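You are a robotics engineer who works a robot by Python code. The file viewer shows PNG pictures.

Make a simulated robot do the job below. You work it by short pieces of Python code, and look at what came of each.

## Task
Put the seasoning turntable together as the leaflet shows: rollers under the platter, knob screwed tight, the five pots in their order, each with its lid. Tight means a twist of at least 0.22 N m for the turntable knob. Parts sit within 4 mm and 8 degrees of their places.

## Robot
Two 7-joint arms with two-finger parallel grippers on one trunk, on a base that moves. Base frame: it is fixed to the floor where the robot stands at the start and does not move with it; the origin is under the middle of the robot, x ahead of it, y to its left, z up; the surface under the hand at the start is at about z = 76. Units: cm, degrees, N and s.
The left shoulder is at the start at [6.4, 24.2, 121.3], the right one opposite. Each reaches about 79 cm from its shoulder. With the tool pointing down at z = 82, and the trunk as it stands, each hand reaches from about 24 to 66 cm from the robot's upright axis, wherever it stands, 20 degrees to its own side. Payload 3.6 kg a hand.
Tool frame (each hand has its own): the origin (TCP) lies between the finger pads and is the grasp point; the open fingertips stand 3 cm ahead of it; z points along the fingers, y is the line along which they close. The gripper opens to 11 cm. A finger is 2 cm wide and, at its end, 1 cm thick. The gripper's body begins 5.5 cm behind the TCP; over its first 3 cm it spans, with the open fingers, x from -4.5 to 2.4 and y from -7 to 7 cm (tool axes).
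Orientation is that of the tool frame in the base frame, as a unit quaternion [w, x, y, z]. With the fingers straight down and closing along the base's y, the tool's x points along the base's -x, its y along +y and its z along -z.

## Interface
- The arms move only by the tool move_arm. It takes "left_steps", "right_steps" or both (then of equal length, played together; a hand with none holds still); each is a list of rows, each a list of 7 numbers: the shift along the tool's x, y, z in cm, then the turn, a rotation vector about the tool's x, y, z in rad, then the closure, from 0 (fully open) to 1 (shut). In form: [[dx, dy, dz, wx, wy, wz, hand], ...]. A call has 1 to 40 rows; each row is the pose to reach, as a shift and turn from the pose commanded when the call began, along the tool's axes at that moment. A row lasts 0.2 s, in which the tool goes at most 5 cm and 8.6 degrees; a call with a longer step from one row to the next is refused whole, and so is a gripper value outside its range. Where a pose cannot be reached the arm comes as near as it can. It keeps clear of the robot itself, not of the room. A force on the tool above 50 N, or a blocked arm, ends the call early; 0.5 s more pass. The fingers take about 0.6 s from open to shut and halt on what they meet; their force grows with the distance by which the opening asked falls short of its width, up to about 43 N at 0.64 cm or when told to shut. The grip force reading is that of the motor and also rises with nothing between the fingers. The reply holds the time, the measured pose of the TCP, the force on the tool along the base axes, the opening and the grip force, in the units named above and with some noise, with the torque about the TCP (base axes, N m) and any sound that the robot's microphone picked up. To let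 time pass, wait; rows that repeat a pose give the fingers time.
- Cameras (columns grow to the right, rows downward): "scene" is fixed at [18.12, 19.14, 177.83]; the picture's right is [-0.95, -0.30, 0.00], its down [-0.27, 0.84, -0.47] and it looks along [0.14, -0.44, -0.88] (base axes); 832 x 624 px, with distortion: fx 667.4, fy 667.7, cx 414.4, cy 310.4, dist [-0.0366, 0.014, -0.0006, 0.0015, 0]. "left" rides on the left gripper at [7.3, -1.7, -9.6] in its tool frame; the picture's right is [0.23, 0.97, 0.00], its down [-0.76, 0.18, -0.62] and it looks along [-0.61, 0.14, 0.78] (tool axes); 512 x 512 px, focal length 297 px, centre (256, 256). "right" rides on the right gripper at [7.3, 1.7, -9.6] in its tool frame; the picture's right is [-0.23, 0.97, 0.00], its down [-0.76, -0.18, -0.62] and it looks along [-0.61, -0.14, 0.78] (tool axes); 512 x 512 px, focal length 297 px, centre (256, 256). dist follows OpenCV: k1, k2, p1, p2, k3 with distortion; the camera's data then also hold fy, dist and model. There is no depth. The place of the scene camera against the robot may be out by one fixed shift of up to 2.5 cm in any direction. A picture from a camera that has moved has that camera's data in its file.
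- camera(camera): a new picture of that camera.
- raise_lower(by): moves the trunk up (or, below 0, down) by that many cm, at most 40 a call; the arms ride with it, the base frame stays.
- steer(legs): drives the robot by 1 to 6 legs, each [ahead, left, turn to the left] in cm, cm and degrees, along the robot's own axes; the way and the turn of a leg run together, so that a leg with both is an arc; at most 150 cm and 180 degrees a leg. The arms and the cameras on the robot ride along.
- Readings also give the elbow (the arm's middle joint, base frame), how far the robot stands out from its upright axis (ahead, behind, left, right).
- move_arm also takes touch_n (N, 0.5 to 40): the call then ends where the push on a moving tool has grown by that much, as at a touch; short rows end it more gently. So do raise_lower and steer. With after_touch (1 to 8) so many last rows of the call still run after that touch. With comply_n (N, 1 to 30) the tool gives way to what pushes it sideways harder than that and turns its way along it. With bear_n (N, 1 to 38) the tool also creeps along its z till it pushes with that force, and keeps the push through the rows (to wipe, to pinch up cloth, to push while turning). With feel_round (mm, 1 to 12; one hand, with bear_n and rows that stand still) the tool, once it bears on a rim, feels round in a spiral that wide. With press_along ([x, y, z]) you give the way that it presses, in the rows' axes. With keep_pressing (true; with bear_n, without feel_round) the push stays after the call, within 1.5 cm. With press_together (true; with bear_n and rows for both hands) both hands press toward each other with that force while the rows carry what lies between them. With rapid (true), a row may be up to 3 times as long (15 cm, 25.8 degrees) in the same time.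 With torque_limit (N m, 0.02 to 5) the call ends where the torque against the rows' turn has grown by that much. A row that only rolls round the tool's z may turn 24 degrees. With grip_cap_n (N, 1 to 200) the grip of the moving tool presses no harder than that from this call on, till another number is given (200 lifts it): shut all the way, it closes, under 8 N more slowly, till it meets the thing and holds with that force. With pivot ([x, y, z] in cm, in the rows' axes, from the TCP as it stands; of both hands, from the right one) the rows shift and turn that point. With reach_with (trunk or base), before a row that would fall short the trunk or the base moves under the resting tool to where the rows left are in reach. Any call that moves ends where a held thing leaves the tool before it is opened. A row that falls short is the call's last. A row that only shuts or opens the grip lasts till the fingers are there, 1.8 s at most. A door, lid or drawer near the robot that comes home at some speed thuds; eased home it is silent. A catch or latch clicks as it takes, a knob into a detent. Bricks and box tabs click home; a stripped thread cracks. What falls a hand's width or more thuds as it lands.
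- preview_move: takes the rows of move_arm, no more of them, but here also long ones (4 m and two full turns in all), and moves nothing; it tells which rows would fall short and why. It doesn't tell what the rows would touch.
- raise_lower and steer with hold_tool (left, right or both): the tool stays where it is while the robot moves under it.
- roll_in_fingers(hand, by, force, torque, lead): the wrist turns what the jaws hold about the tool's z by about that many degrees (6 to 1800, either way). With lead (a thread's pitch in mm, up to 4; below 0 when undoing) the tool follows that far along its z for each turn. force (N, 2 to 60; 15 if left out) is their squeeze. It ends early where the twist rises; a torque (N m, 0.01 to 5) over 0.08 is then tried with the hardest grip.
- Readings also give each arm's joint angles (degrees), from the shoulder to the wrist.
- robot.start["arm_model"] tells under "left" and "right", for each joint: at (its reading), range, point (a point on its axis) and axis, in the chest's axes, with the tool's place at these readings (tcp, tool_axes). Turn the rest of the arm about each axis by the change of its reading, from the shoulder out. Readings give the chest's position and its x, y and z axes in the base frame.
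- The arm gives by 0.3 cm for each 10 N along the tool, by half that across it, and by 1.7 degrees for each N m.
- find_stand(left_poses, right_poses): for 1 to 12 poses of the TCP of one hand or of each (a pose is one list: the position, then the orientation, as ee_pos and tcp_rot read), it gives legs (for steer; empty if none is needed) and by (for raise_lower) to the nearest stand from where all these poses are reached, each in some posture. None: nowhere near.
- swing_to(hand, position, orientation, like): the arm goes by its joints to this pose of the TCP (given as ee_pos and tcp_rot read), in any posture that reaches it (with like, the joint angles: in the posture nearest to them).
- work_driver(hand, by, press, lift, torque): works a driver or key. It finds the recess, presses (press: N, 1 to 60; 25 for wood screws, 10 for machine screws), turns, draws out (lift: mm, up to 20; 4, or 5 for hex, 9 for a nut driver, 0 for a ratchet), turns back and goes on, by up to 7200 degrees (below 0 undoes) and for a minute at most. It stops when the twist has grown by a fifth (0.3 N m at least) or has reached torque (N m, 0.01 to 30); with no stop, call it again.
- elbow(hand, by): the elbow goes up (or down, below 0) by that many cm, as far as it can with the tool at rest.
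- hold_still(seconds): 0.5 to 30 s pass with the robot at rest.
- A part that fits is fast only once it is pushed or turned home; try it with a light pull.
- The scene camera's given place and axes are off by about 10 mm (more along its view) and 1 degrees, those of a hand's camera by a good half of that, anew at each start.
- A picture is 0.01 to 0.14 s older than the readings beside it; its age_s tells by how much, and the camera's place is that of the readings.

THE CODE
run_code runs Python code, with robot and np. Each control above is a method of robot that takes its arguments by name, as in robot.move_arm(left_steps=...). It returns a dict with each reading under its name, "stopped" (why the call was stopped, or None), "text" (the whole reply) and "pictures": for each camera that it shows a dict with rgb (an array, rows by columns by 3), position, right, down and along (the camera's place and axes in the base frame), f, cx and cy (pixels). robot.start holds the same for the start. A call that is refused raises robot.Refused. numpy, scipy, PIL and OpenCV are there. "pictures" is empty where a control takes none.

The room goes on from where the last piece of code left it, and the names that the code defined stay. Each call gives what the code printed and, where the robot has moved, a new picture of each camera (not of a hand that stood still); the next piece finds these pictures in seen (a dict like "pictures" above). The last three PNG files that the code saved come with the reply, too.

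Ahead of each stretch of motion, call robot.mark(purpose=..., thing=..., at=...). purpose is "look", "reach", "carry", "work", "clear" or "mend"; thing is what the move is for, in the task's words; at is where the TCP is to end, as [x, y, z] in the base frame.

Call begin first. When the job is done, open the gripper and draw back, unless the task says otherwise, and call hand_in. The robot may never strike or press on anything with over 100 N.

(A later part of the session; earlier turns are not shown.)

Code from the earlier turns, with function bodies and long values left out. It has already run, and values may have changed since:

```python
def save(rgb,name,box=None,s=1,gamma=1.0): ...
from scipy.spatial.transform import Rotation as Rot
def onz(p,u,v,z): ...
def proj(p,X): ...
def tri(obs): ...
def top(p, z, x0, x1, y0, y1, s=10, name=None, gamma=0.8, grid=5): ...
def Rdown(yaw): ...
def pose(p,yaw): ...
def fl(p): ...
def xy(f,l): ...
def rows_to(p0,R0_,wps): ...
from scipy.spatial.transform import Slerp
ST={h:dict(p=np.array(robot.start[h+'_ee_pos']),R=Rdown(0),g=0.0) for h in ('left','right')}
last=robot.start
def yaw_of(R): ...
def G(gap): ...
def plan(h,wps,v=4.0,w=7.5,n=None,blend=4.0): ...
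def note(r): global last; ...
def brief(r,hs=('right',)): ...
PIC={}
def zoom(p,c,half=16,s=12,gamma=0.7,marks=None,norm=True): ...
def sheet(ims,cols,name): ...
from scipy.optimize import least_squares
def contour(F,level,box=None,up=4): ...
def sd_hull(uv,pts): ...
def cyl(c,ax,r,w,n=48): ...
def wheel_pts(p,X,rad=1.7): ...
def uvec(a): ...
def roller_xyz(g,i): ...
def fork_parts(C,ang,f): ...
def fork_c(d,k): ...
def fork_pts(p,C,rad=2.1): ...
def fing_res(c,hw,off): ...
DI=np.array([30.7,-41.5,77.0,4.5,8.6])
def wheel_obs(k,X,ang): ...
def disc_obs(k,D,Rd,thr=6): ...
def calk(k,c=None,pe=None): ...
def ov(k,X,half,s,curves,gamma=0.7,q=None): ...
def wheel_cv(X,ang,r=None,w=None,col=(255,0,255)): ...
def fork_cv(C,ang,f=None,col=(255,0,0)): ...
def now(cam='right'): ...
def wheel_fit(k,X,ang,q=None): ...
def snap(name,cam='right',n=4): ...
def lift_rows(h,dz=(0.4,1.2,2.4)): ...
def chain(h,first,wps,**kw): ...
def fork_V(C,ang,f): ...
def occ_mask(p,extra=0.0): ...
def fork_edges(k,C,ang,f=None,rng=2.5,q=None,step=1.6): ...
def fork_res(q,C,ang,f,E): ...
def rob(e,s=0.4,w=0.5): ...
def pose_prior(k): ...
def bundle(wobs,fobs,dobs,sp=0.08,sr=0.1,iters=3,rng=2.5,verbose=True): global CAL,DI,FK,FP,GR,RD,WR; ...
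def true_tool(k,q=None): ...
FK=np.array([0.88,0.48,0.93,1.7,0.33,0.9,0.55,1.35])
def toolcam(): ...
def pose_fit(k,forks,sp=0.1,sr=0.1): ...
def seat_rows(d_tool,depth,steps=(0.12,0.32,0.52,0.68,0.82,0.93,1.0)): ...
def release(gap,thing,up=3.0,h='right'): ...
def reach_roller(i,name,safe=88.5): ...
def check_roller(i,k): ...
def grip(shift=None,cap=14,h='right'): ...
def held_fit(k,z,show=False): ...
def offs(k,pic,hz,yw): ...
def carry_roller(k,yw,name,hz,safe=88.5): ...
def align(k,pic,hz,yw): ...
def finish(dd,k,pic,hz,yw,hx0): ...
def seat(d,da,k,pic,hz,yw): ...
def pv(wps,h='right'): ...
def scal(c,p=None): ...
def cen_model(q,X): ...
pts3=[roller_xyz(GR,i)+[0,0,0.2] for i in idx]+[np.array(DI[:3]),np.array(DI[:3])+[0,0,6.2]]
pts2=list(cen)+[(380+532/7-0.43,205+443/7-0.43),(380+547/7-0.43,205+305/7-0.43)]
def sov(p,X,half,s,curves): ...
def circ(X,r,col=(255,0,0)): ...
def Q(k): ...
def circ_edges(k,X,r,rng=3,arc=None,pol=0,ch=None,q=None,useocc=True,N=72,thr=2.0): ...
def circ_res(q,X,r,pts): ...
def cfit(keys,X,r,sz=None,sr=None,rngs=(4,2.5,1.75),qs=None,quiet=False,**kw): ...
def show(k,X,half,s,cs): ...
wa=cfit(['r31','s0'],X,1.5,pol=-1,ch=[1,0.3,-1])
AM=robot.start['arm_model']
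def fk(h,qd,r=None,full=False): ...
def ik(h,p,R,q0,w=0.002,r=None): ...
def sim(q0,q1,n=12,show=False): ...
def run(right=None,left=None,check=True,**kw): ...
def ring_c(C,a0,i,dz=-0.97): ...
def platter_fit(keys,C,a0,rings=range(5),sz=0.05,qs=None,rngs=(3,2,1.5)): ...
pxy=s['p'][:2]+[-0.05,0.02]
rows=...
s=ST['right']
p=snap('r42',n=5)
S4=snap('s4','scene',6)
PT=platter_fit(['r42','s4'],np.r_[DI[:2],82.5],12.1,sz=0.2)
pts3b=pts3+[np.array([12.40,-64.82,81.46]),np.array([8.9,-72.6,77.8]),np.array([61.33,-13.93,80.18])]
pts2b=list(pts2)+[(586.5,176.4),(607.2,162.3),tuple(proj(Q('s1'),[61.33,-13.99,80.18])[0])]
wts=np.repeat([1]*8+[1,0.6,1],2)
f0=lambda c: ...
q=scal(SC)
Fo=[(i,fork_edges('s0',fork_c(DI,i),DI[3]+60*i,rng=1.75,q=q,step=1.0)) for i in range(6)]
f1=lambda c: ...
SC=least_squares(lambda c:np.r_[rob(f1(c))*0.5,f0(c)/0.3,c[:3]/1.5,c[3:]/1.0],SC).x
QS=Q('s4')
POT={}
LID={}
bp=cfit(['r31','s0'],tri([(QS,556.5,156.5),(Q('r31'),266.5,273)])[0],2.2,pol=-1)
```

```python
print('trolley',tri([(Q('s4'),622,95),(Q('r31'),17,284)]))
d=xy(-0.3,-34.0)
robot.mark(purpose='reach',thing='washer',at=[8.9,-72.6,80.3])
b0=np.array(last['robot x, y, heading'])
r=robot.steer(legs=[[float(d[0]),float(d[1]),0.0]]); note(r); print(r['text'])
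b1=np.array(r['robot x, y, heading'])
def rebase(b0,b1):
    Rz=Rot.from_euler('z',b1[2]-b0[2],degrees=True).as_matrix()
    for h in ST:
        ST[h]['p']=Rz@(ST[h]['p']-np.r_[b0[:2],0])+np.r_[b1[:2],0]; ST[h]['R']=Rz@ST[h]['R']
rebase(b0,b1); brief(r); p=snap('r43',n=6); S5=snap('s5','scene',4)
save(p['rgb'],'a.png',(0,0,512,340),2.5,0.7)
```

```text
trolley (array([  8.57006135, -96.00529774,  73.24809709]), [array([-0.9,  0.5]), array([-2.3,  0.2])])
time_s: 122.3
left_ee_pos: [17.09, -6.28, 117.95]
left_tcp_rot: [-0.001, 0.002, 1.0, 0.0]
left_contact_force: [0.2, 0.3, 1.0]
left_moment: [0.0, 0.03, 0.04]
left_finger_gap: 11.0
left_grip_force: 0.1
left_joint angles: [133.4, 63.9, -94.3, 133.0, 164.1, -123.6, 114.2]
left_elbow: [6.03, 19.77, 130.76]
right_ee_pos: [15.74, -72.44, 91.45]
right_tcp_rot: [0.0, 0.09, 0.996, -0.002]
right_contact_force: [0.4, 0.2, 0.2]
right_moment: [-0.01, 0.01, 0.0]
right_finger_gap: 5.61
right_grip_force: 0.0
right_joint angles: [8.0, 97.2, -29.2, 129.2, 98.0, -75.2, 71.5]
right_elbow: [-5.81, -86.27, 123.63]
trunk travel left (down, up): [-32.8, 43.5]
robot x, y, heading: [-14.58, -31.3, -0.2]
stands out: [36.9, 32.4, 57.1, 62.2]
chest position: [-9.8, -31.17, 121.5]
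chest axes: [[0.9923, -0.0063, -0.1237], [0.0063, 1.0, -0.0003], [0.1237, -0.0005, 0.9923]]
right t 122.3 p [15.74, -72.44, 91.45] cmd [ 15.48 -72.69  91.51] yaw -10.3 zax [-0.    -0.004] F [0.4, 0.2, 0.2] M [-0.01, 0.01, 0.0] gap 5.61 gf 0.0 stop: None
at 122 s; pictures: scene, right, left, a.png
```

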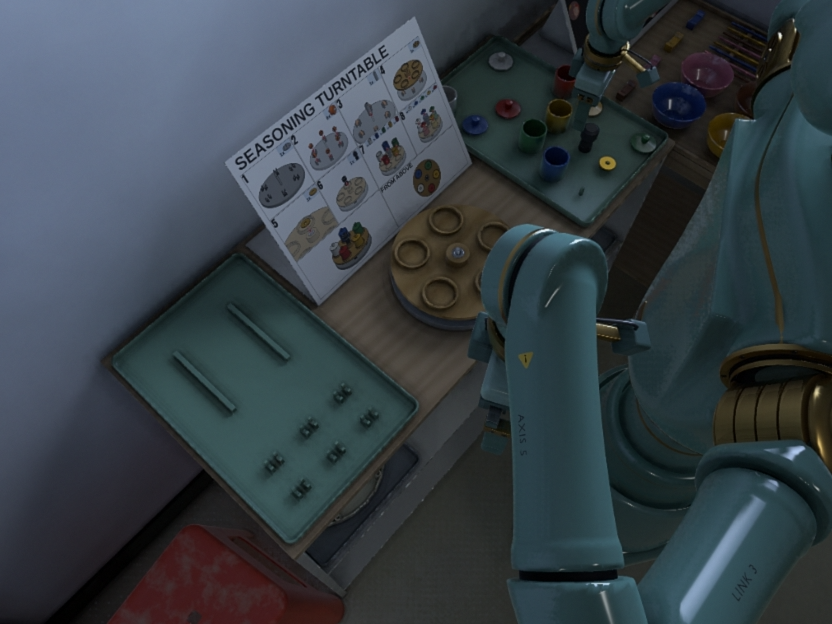

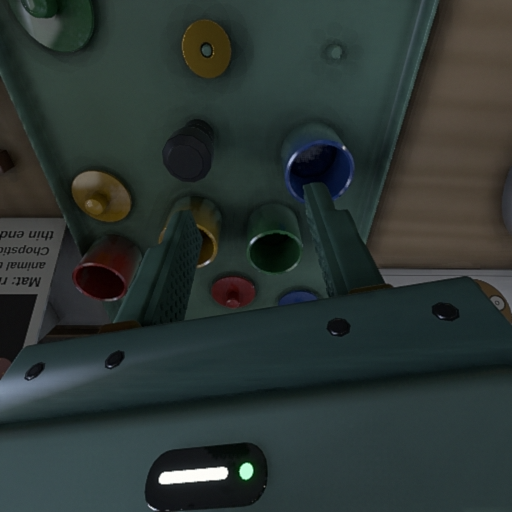

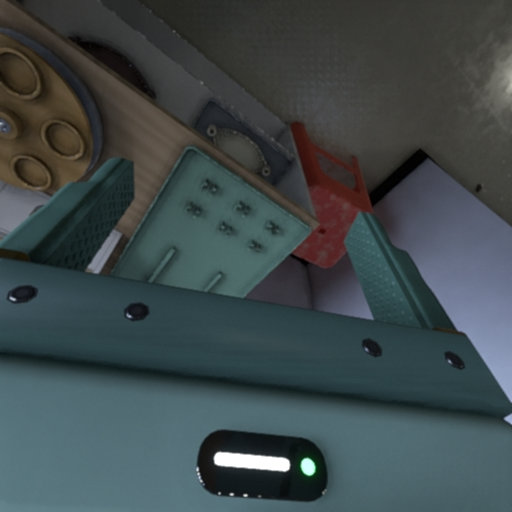

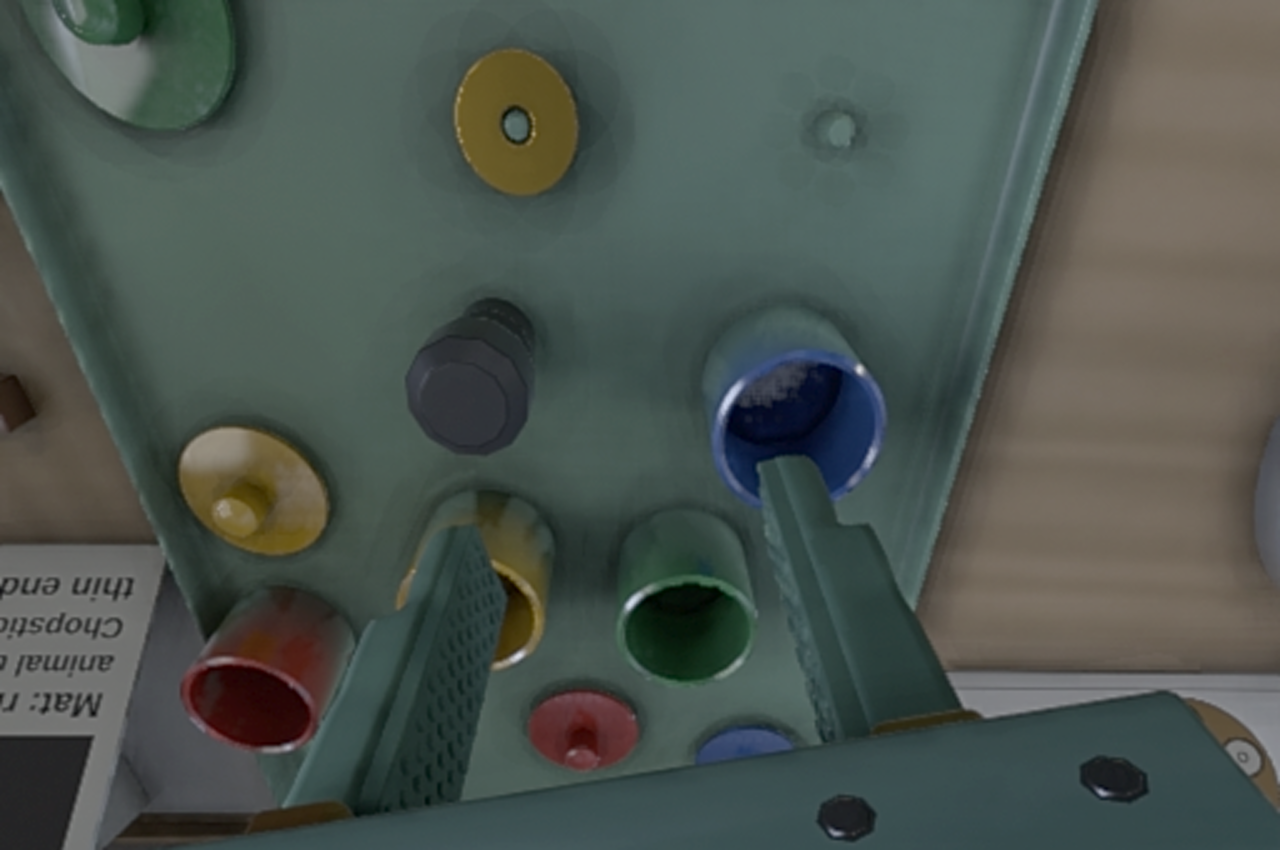

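```python
Q('r43'); tp,tR=true_tool('r43'); print(tp.round(2),yaw_of(tR)); ERR=np.zeros(3); ST['right'].update(p=np.r_[tp[:2],91.49],R=Rdown(-10.33))
ST['left'].update(p=np.array(last['left_ee_pos']),R=Rdown(-0.3))
wa=cfit(['r43','r31','r32','s0'],wa[:3],1.6,pol=-1,ch=[1,0.3,-1],arc=(60,180),rngs=(6,3,2))
for k in ('r43','r31','r32'): cfit([k],wa[:3],wa[3],sz=0.005,pol=-1,ch=[1,0.3,-1],arc=(60,180))
wh=cfit(['r43'],wa[:3],0.46,sz=0.005,pol=1,ch=[1,0.6,0],rngs=(2,1.5))
X,e=tri([(Q('s0'),591.8,127),(Q('r43'),186.5,161.5),(Q('r31'),135,289)]); print('knob top',X,e)
for n,uv in dict(blue=(319.5,171),green=(275,251),red=(100.5,282),yellow=(189,245)).items():
    c=cfit(['r43','s5']+(['r31'] if n=='blue' else []),POT[n]+[0.1,-0.3,0],2.48,pol=-1,arc=(70,180),rngs=(5,3,2),sz=0.3); POT[n]=c[:3]
sheet([show('r43',wa,40,10,[wa,wh]),zoom(PIC['r43'],(190,150),40,10),zoom(PIC['r32'],(108,228),40,10),zoom(PIC['r43'],(101,197),40,10)],2,'a.png')
```

```text
[ 15.74 -72.38  91.49] -10.594837642180886
circle [  8.843 -72.631  77.723   1.596] [('r43', 48, 0.17), ('r31', 48, 1.25), ('r32', 48, 0.19), ('s0', 48, 0.22)]
circle [  8.853 -72.622  77.723   1.599] [('r43', 48, 0.13)]
circle [  8.948 -72.711  77.723   1.613] [('r31', 48, 0.05)]
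circle [  8.825 -72.626  77.723   1.603] [('r32', 48, 0.06)]
circle [  8.852 -72.606  77.723   0.434] [('r43', 72, 0.11)]
knob top [ 13.50893541 -76.24873965  82.211281  ] [array([ 0.2, -0.1]), array([-2.3, -2.2]), array([3. , 1.2])]
circle [ 18.569 -68.205  81.476   2.413] [('r43', 26, 0.42), ('s5', 33, 0.33), ('r31', 36, 0.18)]
circle [ 24.089 -73.888  81.178   2.464] [('r43', 32, 0.32), ('s5', 23, 0.18)]
circle [ 20.657 -89.739  81.593   2.734] [('r43', 12, 0.44), ('s5', 20, 0.25)]
circle [ 20.358 -80.458  81.056   2.556] [('r43', 14, 0.11), ('s5', 43, 0.19)]
at 122 s; pictures: a.png
```

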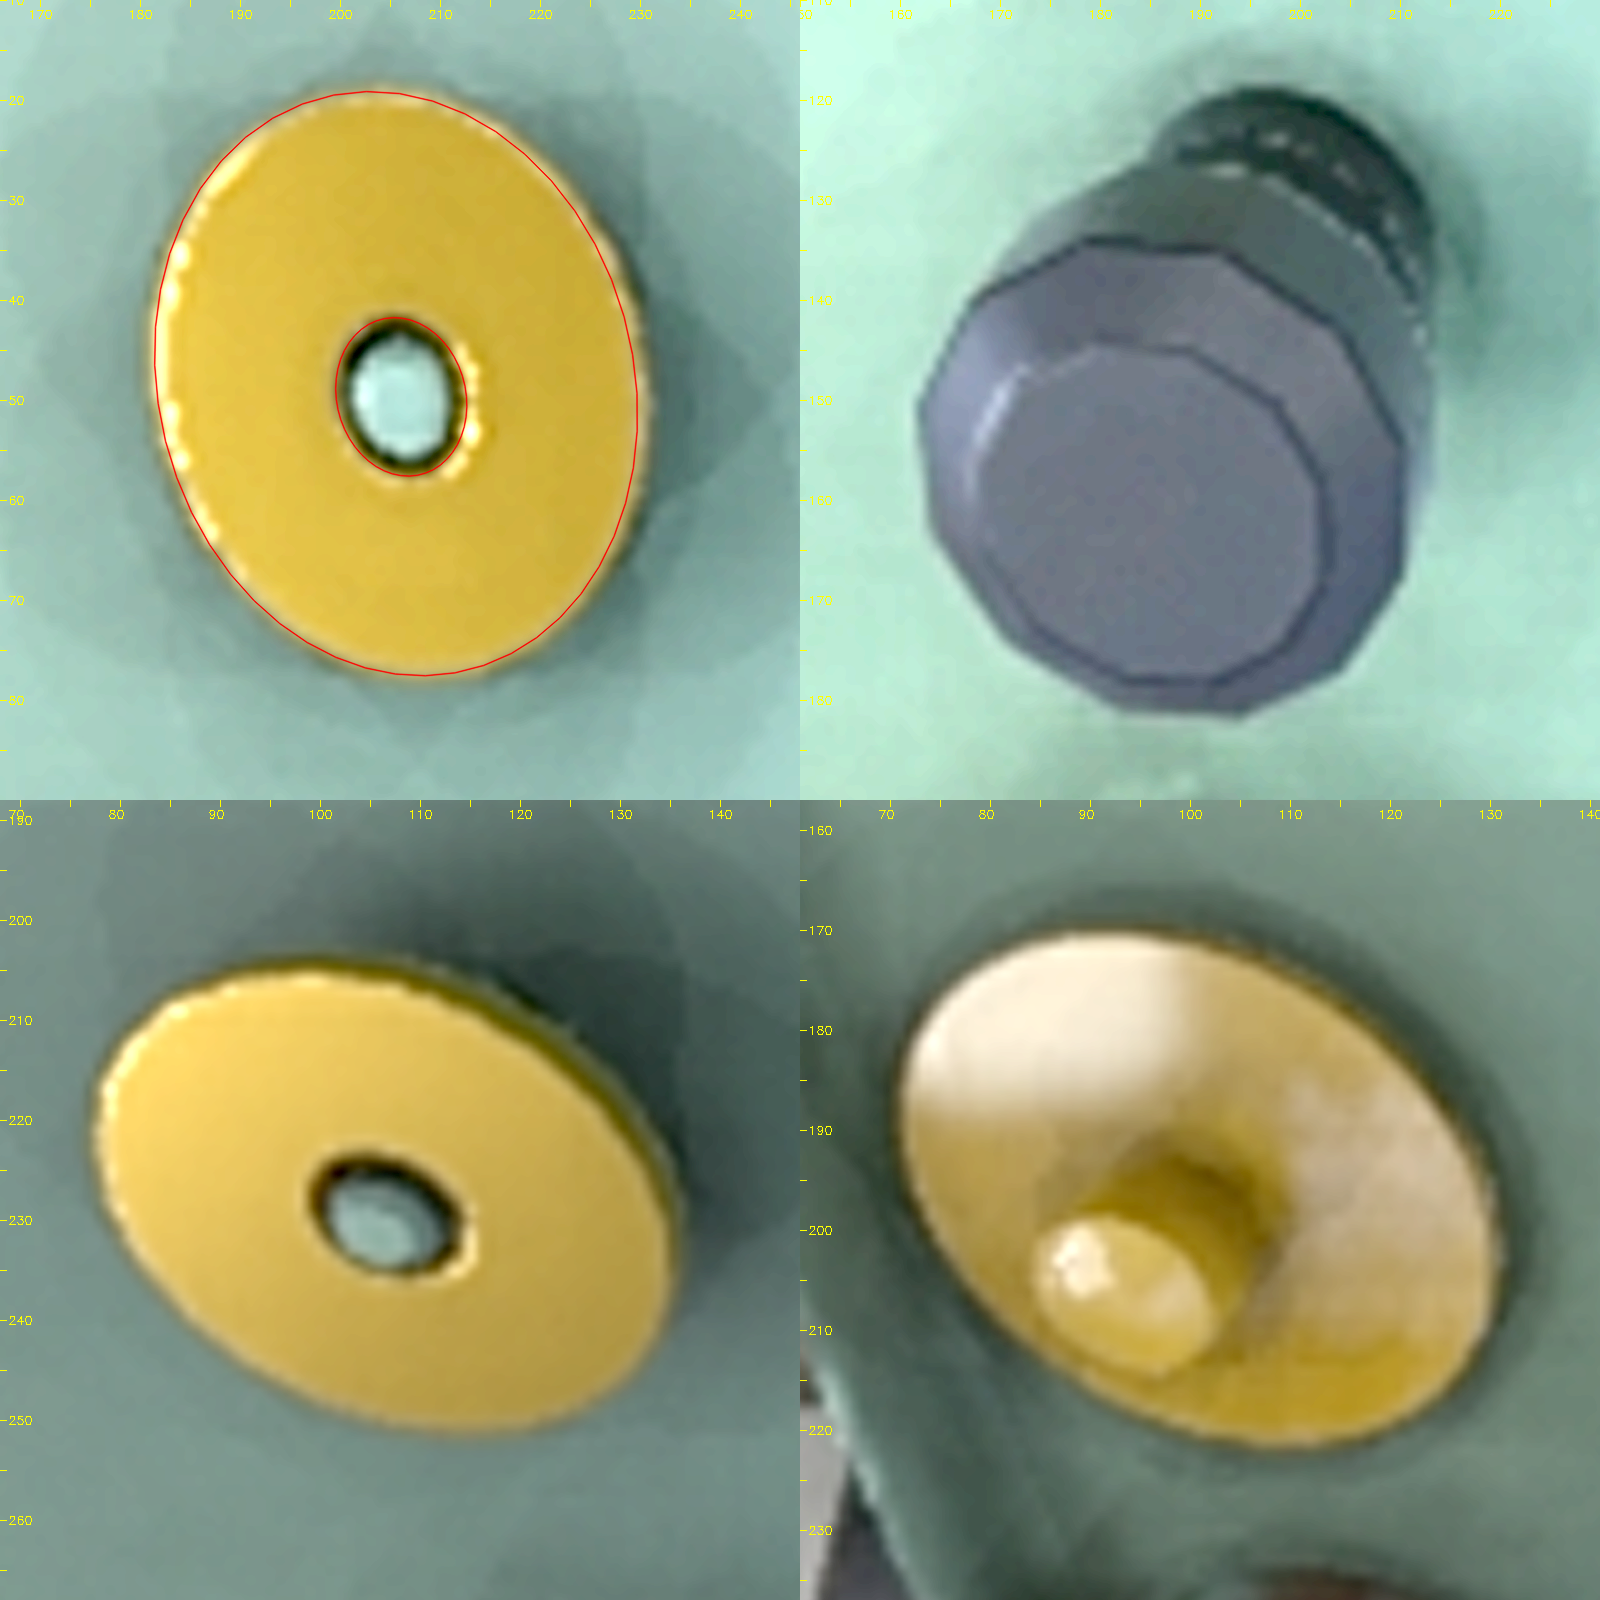

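```python
WA=np.array([8.85,-72.62,77.72]); g=WA+[0,0,2.45]-ERR
robot.mark(purpose='reach',thing='washer',at=list(map(float,g)))
t=plan('right',[(g+[0.8,0,7.5],None,G(4.8)),(g+[0,0,1.4],None,None)],v=3,blend=3); t+=[(g+[0,0,z],t[-1][1],t[-1][2]) for z in (0.5,0.1,0)]
r=run(t); p=snap('r44',n=5); Q('r44'); tp,tR=true_tool('r44'); print((tp-ST['right']['p']).round(2))
c=cfit(['r44'],WA,1.6,sr=0.003,sz=0.15,pol=-1,ch=[1,0.3,-1],arc=(0,180)); w=tR.T@(c[:3]-tp); print('in tool',w.round(3))
sheet([show('r44',c,70,6,[c])],1,'a.png')
```

```text
right t 124.4 p [8.71, -72.49, 80.22] cmd [  8.85 -72.62  80.17] yaw -10.3 zax [-0.    -0.002] F [-0.9, 0.6, 0.0] M [0.04, 0.0, 0.01] gap 4.88 gf 0.0 stop: None
  | right joints allow a turn about the tool's z of: [90.0, -240.0]
   joints [1.6, 90.8, -47.7, 125.7, 67.9, -57.2, 75.1] elbow [-6.51, -86.61, 119.58]
[-0.1   0.09  0.03]
circle [  8.811 -72.546  77.99    1.601] [('r44', 72, 0.11)]
in tool [-0.065 -0.003  2.21 ]
at 124 s; pictures: scene, right, a.png
```

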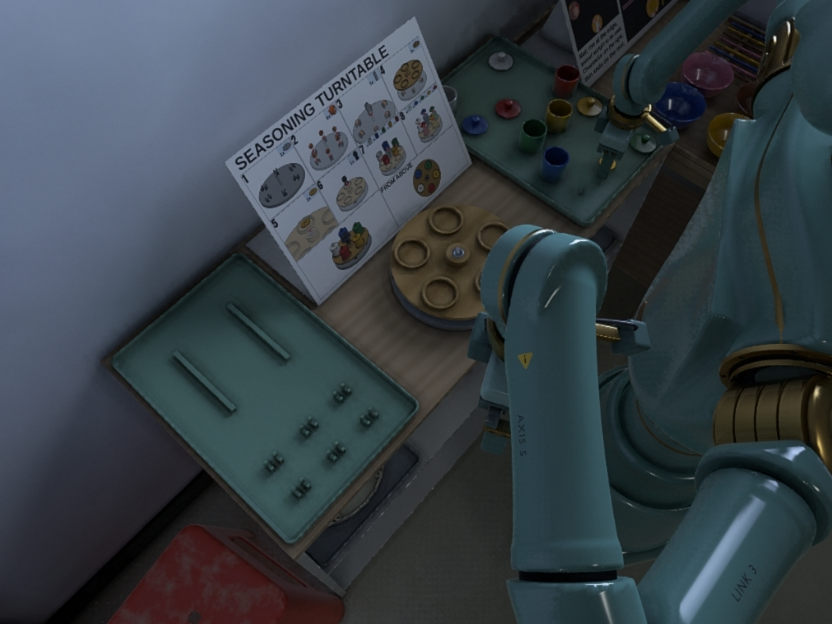

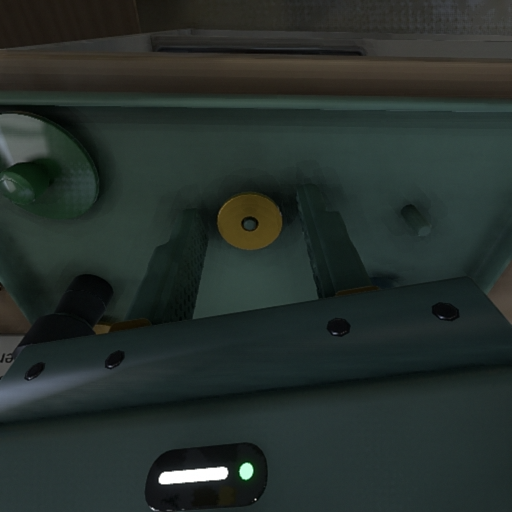

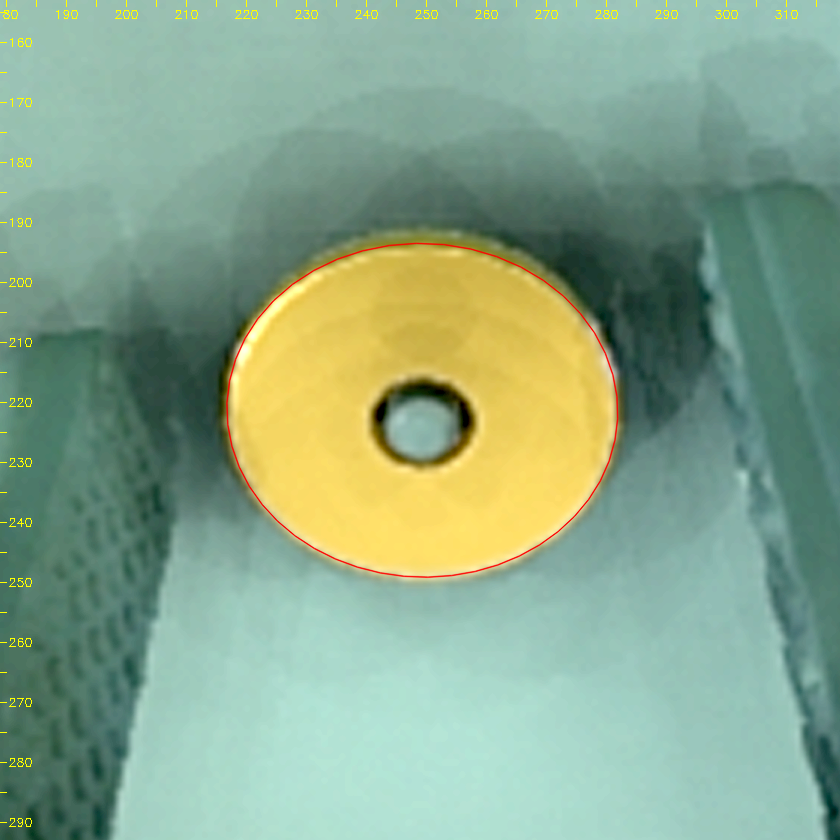

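```python
c=cfit(['r43','r44','r32','r31','s0'],WA,1.6,pol=-1,ch=[1,0.3,-1],arc=(60,180))
r=grip(cap=12); p=snap('r45',n=4)
POST=np.array([30.33,-41.11,83.63]); g=POST+[0,0,2.65+1.0]-ERR; p0=ST['right']['p']
def pvr(t,h='right'): return robot.preview_move(**{h+'_steps':rows_to(ST[h]['p'],ST[h]['R'],t)})['text']
t=chain('right',lift_rows('right'),[(p0+[0.6,2,8],None,None),(g+[-1.5,-2,2.4],None,None),(g+[0,0,1.0],None,None)],blend=3); t+=[(g+[0,0,z],t[-1][1],t[-1][2]) for z in (0.4,0.1,0)]
print(len(t),pvr(t))
# my own estimate of what the arm does: least joint motion
def follow(t,q0,bias=0.0,sub=4):
    q=np.array(q0,float); lo,hi=np.array(AM['right']['range']).T; out=[]; pp,RR=fk('right',q); off=ST['right']['p']-pp
    prev=(ST['right']['p'],ST['right']['R'])
    for p,R,_ in t:
        for a in np.arange(1,sub+1)/sub:
            Ri=Slerp([0,1],Rot.from_matrix([prev[1],R]))(a).as_matrix()
            q,e=ik('right',prev[0]+(p-prev[0])*a-off,Ri,q+bias*((lo+hi)/2-q),w=0.01)
        prev=(p,R); out.append(np.r_[q,e])
    return np.array(out)
print(follow(t,last['right_joint angles'])[::2].round(0))
```

```text
circle [  8.876 -72.576  77.887   1.608] [('r43', 48, 0.38), ('r44', 48, 0.11), ('r32', 35, 1.25), ('r31', 48, 0.46), ('s0', 48, 0.55)]
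right t 126.6 p [8.86, -72.68, 80.23] cmd [  8.85 -72.62  80.17] yaw -10.2 zax [-0.    -0.002] F [0.3, 0.8, 4.9] M [0.0, -0.06, 0.01] gap 3.08 gf 10.6 stop: None
  | right joints allow a turn about the tool's z of: [90.0, -240.0]
   joints [1.7, 90.9, -47.6, 125.6, 68.2, -57.2, 74.8] elbow [-6.51, -86.61, 119.58]
18 every row is in reach
[[   2.   92.  -48.  126.   69.  -57.   75.    0.]
 [   2.   96.  -47.  129.   71.  -56.   75.    0.]
 [   5.  100.  -42.  137.   79.  -63.   80.    0.]
 [  15.   78.  -36.  137.   90.  -96.   93.    0.]
 [  32.   59.  -45.  132.   99. -119.  109.    0.]
 [  44.   45.  -54.  123.  104. -129.  119.    0.]
 [  52.   32.  -59.  111.  105. -133.  123.    0.]
 [  53.   22.  -59.  100.  100. -132.  120.    0.]
 [  52.   22.  -59.   99.   98. -131.  118.    0.]]
at 127 s; pictures: scene, right
```

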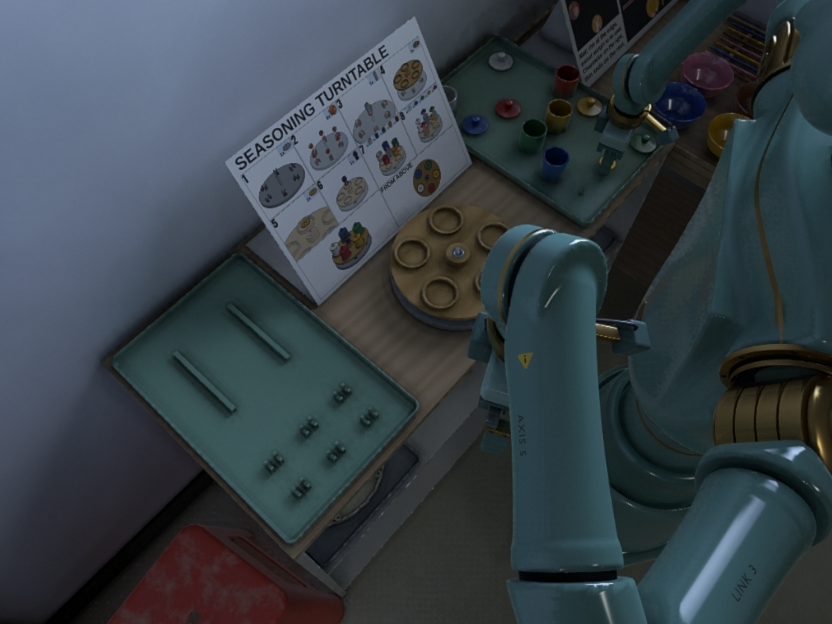

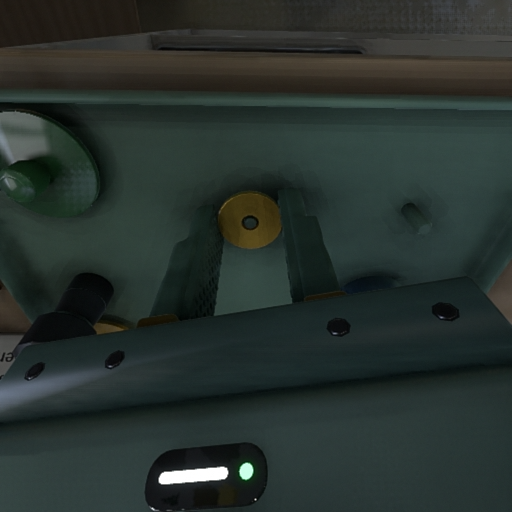

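```python
t=chain('right',lift_rows('right',(0.4,1.1,2.2)),[(p0+[0.3,3,4.6],None,None),([15,-55,87],None,None),(g+[-1.5,-1.5,2.2],None,None),(g+[0,0,1.0],None,None)],blend=4); t+=[(g+[0,0,z],t[-1][1],t[-1][2]) for z in (0.4,0.1,0)]
print(follow(t,last['right_joint angles'])[::3].round(0))
robot.mark(purpose='carry',thing='washer',at=[30.33,-41.11,85.5])
r=run(t); p=snap('r46',n=6); Q('r46'); tp,tR=true_tool('r46'); print((tp-ST['right']['p']).round(2))
x=platter_fit(['r46'],PT[:3],PT[3],sz=0.1)
c=cfit(['r46'],tp+tR@[0,0,2.3],1.605,sr=0.003,sz=0.15,pol=-1,ch=[1,0.3,-1],useocc=False); print('washer in tool',(tR.T@(c[:3]-tp)).round(3),'washer-hub',(tR.T@(c[:3]-x[:3])).round(3))
sheet([show('r46',c,70,7,[c,np.r_[x[:3],2.0],np.r_[x[:3],1.0]])],1,'a.png')
```

```text
[[   2.   92.  -48.  126.   69.  -57.   75.    0.]
 [   3.   95.  -46.  132.   72.  -60.   79.    0.]
 [  17.   71.  -43.  139.   84. -101.  101.    0.]
 [  37.   48.  -55.  131.   98. -126.  121.    0.]
 [  51.   31.  -60.  112.  104. -133.  125.    0.]
 [  53.   22.  -59.   99.   98. -132.  119.    0.]]
right t 130.4 p [30.27, -41.1, 87.15] cmd [ 30.33 -41.11  87.28] yaw -10.2 zax [ 0.002 -0.004] F [0.3, 0.1, 0.5] M [0.01, -0.04, 0.02] gap 3.08 gf 10.2 stop: None
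  | right joints allow a turn about the tool's z of: [50.0, -290.0]
   joints [50.8, 21.0, -57.6, 98.9, 96.8, -132.3, 118.1] elbow [13.81, -64.46, 100.78]
[-0.07 -0.06 -0.08]
platter [ 30.33 -41.19  82.66  12.3 ] 172 res 0.13
circle [ 30.276 -41.137  84.945   1.605] [('r46', 63, 0.23)]
washer in tool [-0.003  0.034  2.256] washer-hub [ 0.061  0.04  -2.287]
at 130 s; pictures: scene, right, a.png
```

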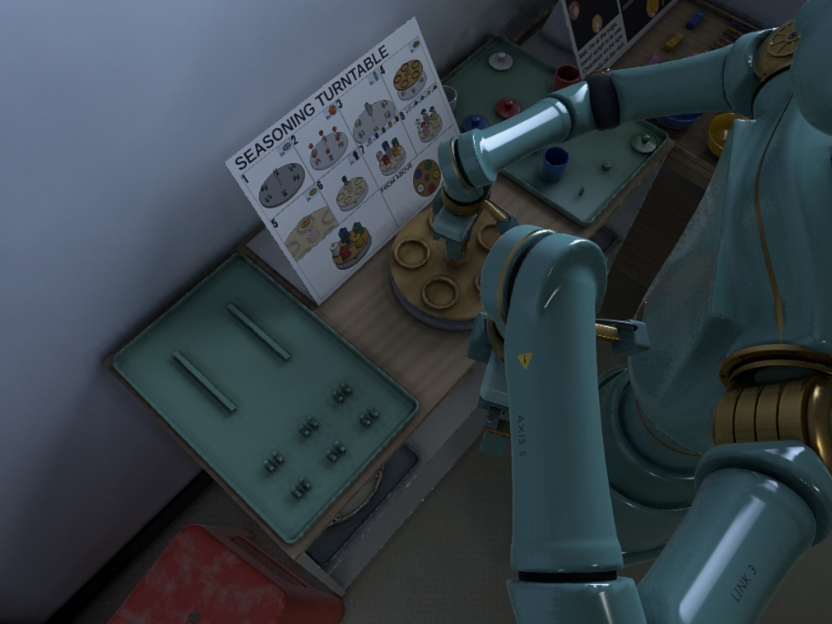

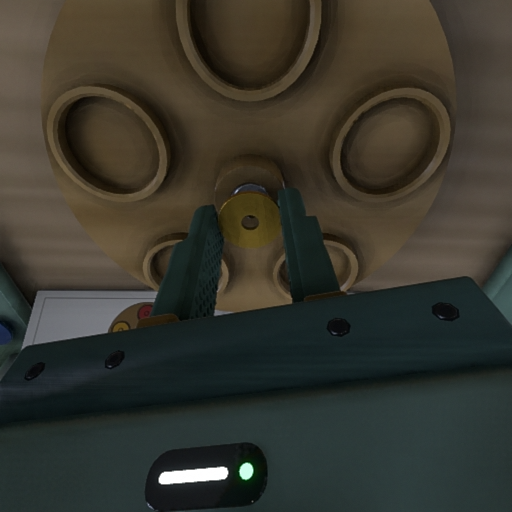

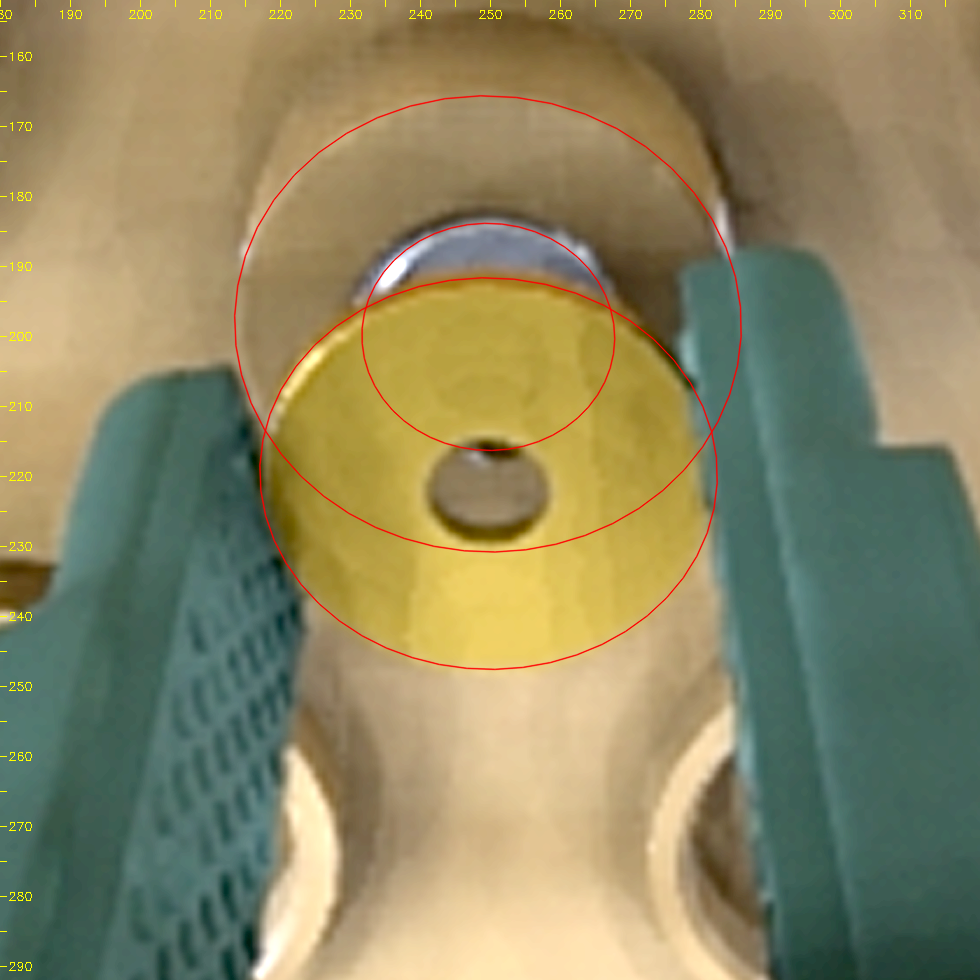

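```python
s=ST['right']; lat=s['R']@np.array([-0.05,-0.03,0])
rows=[(np.r_[(s['p']+lat)[:2],z],s['R'],s['g']) for z in (87.1,86.85,86.6,86.4,86.2,86.0,85.85,85.72)]
r=run(rows,touch_n=3.5); p=snap('r47',n=4); sheet([zoom(p,(250,215),60,7)],1,'a.png')
```

```text
right t 132.5 p [30.29, -41.14, 85.91] cmd [ 30.37 -41.15  85.91] yaw -10.2 zax [0.    0.002] F [-0.6, 3.2, -1.1] M [0.08, -0.01, -0.03] gap 3.07 gf 10.4 stop: stopped in row 8 (right hand): the force on the tool changed by as much as was asked; the commanded pose now lies on the row's line, as far along as the tool got
  | right joints allow a turn about the tool's z of: [50.0, -290.0] / stopped in row 8 (right hand): the force on the tool changed by as much as was asked; the commanded pose now lies on the row's line, as far along as the tool got
   joints [49.2, 20.7, -57.3, 97.6, 93.5, -130.1, 115.2] elbow [13.31, -64.1, 100.3]
at 132 s; pictures: scene, right, a.png
```

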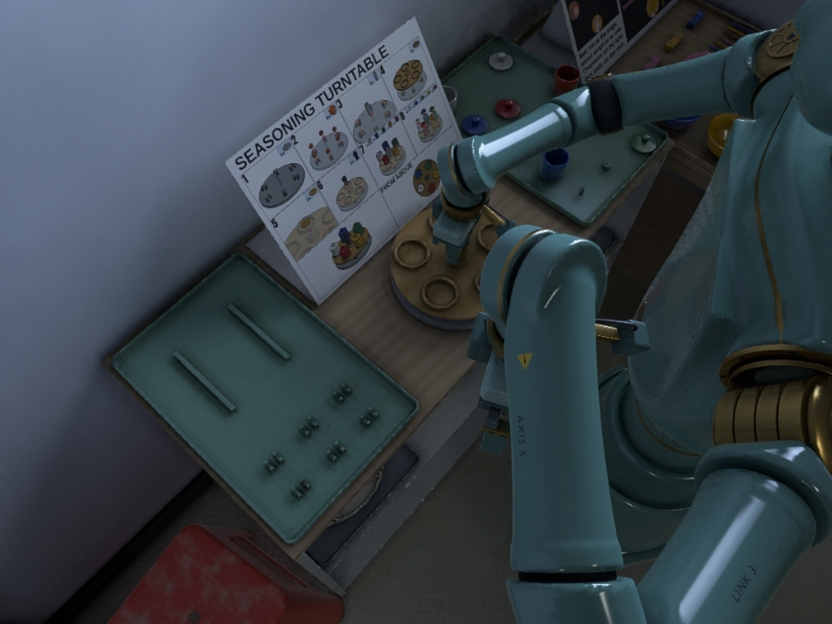

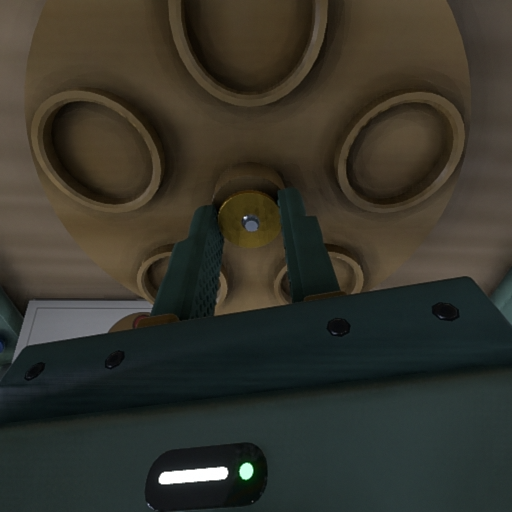

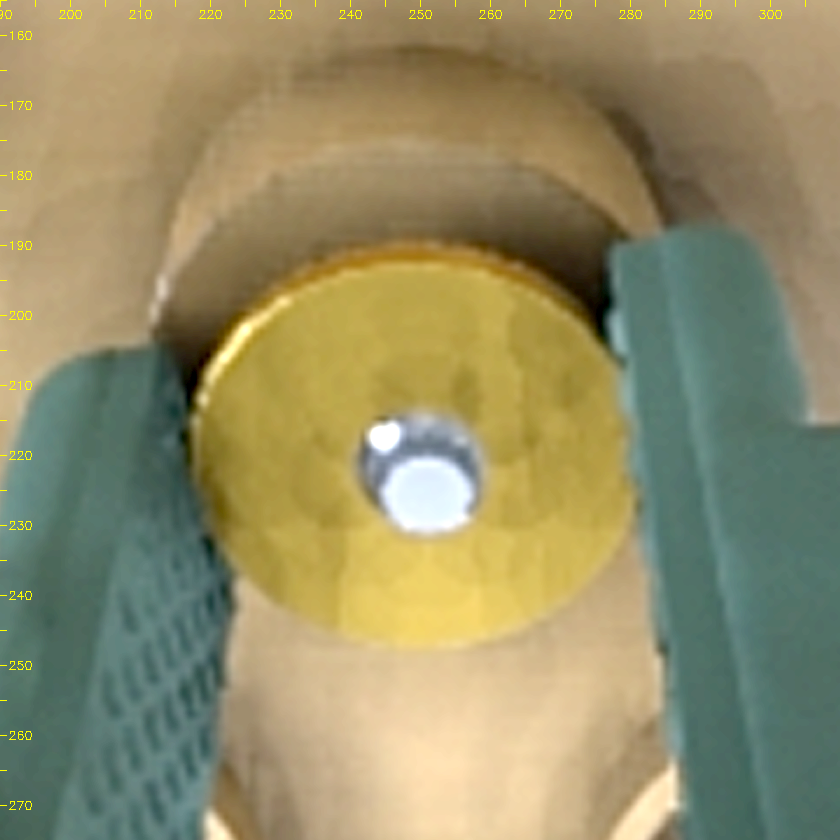

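```python
s=ST['right']; pxy=s['p'][:2]+[-0.01,0.07]
r=run([(np.r_[pxy,z],s['R'],s['g']) for z in (85.85,85.72,85.62)],touch_n=6)
release(4.6,'washer',up=4.0)
p=snap('r48',n=5); Q('r48'); tp,tR=true_tool('r48'); x=platter_fit(['r48'],PT[:3],PT[3],sz=0.1)
c=cfit(['r48'],np.r_[x[:2],82.85],1.605,sr=0.003,sz=0.3,pol=-1,ch=[1,0.6,-1],useocc=False)
sheet([show('r48',c,50,9,[c,np.r_[x[:3],2.0]])],1,'a.png')
```

```text
right t 133.6 p [30.3, -41.2, 85.59] cmd [ 30.36 -41.08  85.62] yaw -10.2 zax [0.    0.002] F [-1.5, -0.4, 0.9] M [0.05, 0.01, 0.01] gap 3.07 gf 9.9 stop: None
  | right joints allow a turn about the tool's z of: [50.0, -280.0]
   joints [49.0, 20.5, -57.3, 97.3, 93.0, -129.7, 114.8] elbow [13.18, -64.15, 100.26]
right t 135.4 p [30.24, -41.06, 89.71] cmd [ 30.36 -41.08  89.62] yaw -10.2 zax [0.    0.002] F [-0.3, 0.0, 0.1] M [0.01, 0.0, 0.0] gap 4.59 gf 0.1 stop: None
  | right joints allow a turn about the tool's z of: [50.0, -300.0]
   joints [55.2, 22.3, -59.6, 101.0, 103.1, -134.3, 122.7] elbow [15.12, -65.27, 102.59]
platter [ 30.27 -41.19  82.58  12.29] 211 res 0.16
circle [ 30.324 -41.164  82.973   1.605] [('r48', 72, 0.09)]
at 135 s; pictures: scene, right, a.png
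```

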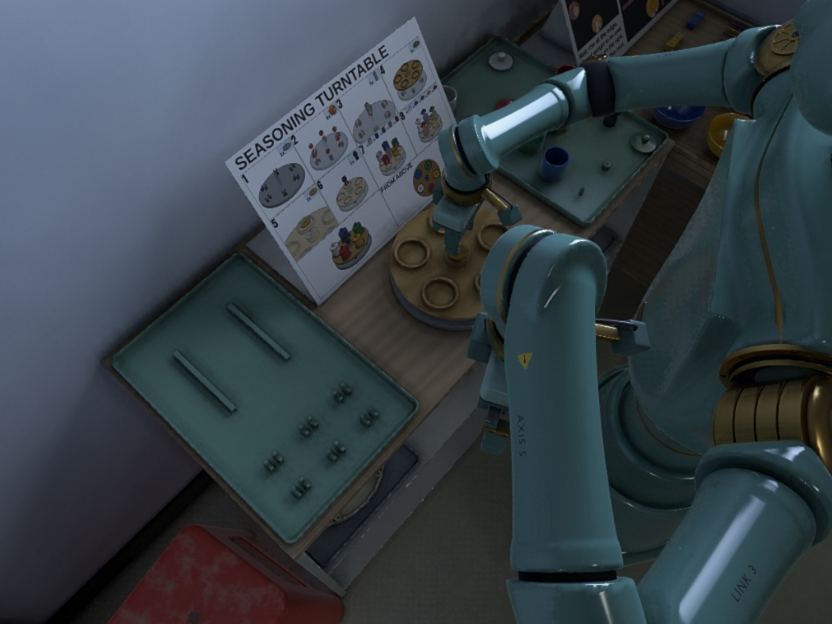

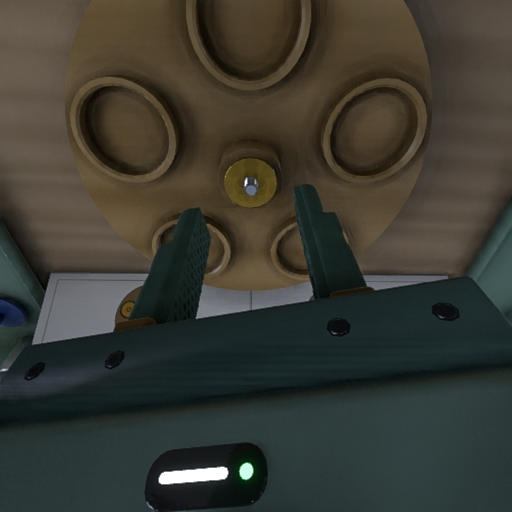

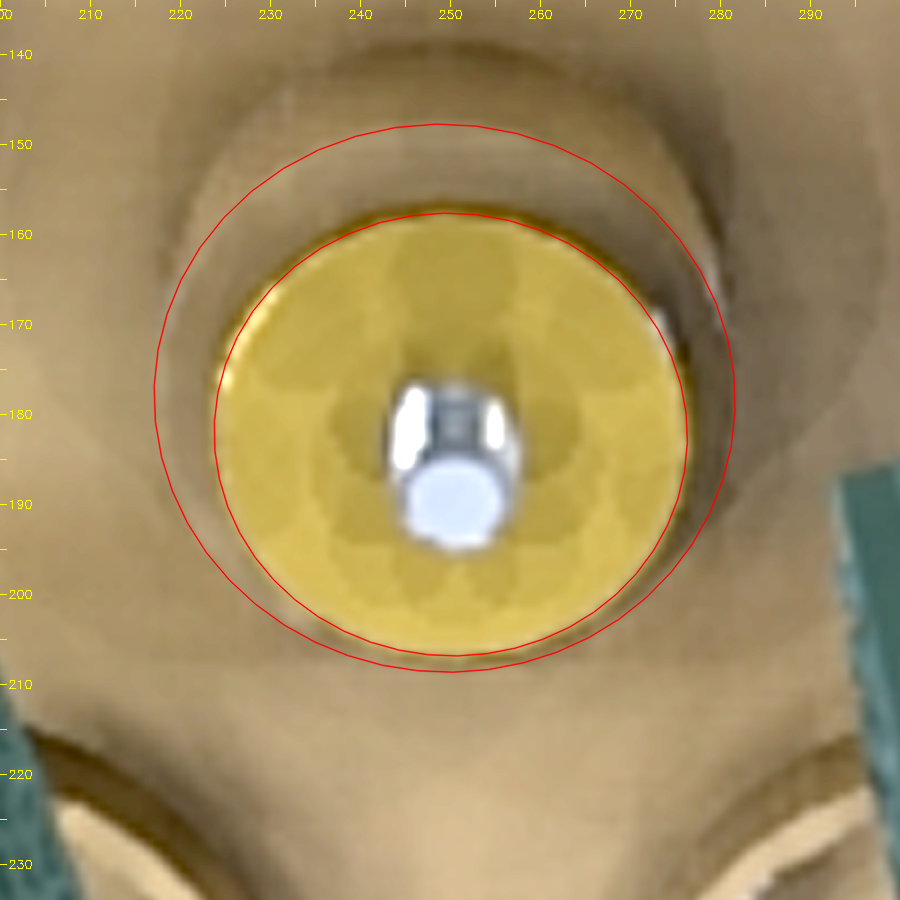

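```python
q=Q('r43'); V=np.array([(179,133.8),(192.5,135.5),(204,143.5),(210.5,156),(210.3,167.5),(204,177),(194,181.5),(181.5,180.5),(170,173.5),(163,162),(161.8,150.5),(167.5,139.8)])
for z in (81.4,81.7,82.0):
    Y=onz(q,V[:,0],V[:,1],z); c=Y.mean(0); e=Y-c; an=np.degrees(np.arctan2(e[:,1],e[:,0])); print(z,c.round(2),np.hypot(e[:,0],e[:,1]).mean().round(2),np.degrees(np.angle(np.exp(1j*np.radians(an*12)).mean()))/12)
ft=cfit(['r43','r31','r44','s0'],np.array([13.5,-76.25,76.4]),1.15,sz=0.01,pol=1,arc=(0,55),rngs=(5,3,2))
tt=cfit(['r43'],np.array([13.5,-76.25,82.2]),1.05,sz=0.01,pol=0,rngs=(3,2))
sheet([show('r43',np.r_[ft[:2],80],45,7,[ft,tt]),show('r44',np.r_[ft[:2],78.5],45,7,[ft,tt,np.r_[ft[:2],79.8,1.55]]),show('r31',np.r_[ft[:2],80],45,7,[ft,tt,np.r_[ft[:2],79.8,1.55]])],3,'a.png')
```

```text
81.4 [ 13.76 -76.38  81.4 ] 1.7 -14.757277231860641
81.7 [ 13.69 -76.28  81.7 ] 1.67 -14.757277231860668
82.0 [ 13.61 -76.17  82.  ] 1.65 -14.757277231860689
circle [ 13.72  -76.311  76.399   1.346] [('r43', 22, 0.15), ('s0', 22, 0.32)]
circle [ 13.676 -76.291  82.2     1.124] [('r43', 63, 0.25)]
at 135 s; pictures: a.png
```

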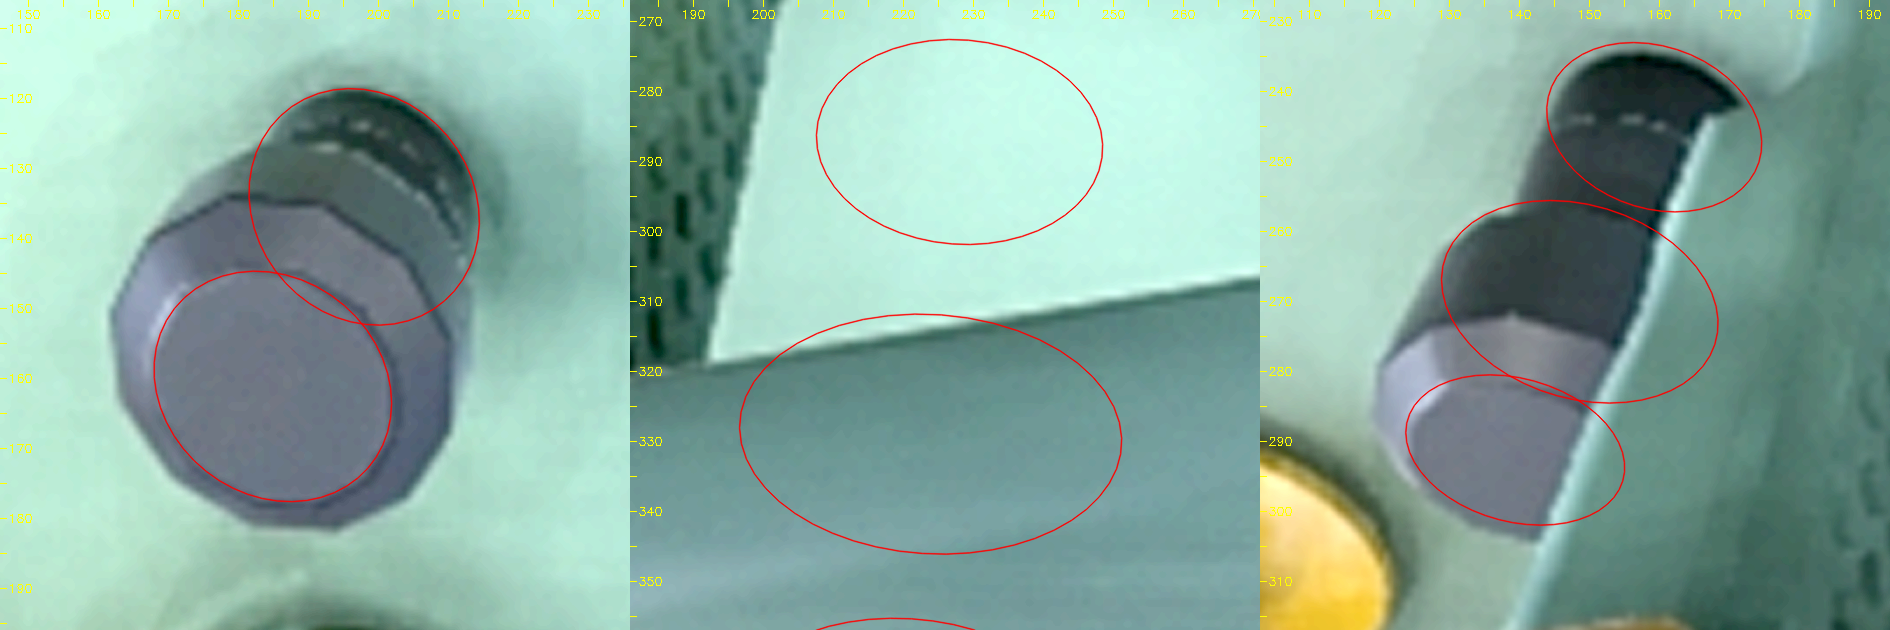

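```python
S6=snap('s6','scene',6)
sheet([zoom(S5,(575,135),85,5,norm=False,gamma=0.6),zoom(S6,(575,135),85,5,norm=False,gamma=0.6)],2,'a.png')
a=top(dict(Q('r43'),rgb=PIC['r43']['rgb']),76.35,-3,28,-95,-58,16,gamma=0.6); b=top(dict(Q('r44'),rgb=PIC['r44']['rgb']),76.35,-3,28,-95,-58,16,gamma=0.6)
sheet([a,b],2,'b.png')
save(PIC['r45']['rgb'],'c.png',(0,90,260,360),4,0.5)
```

```text
at 135 s; pictures: a.png, b.png, c.png
```

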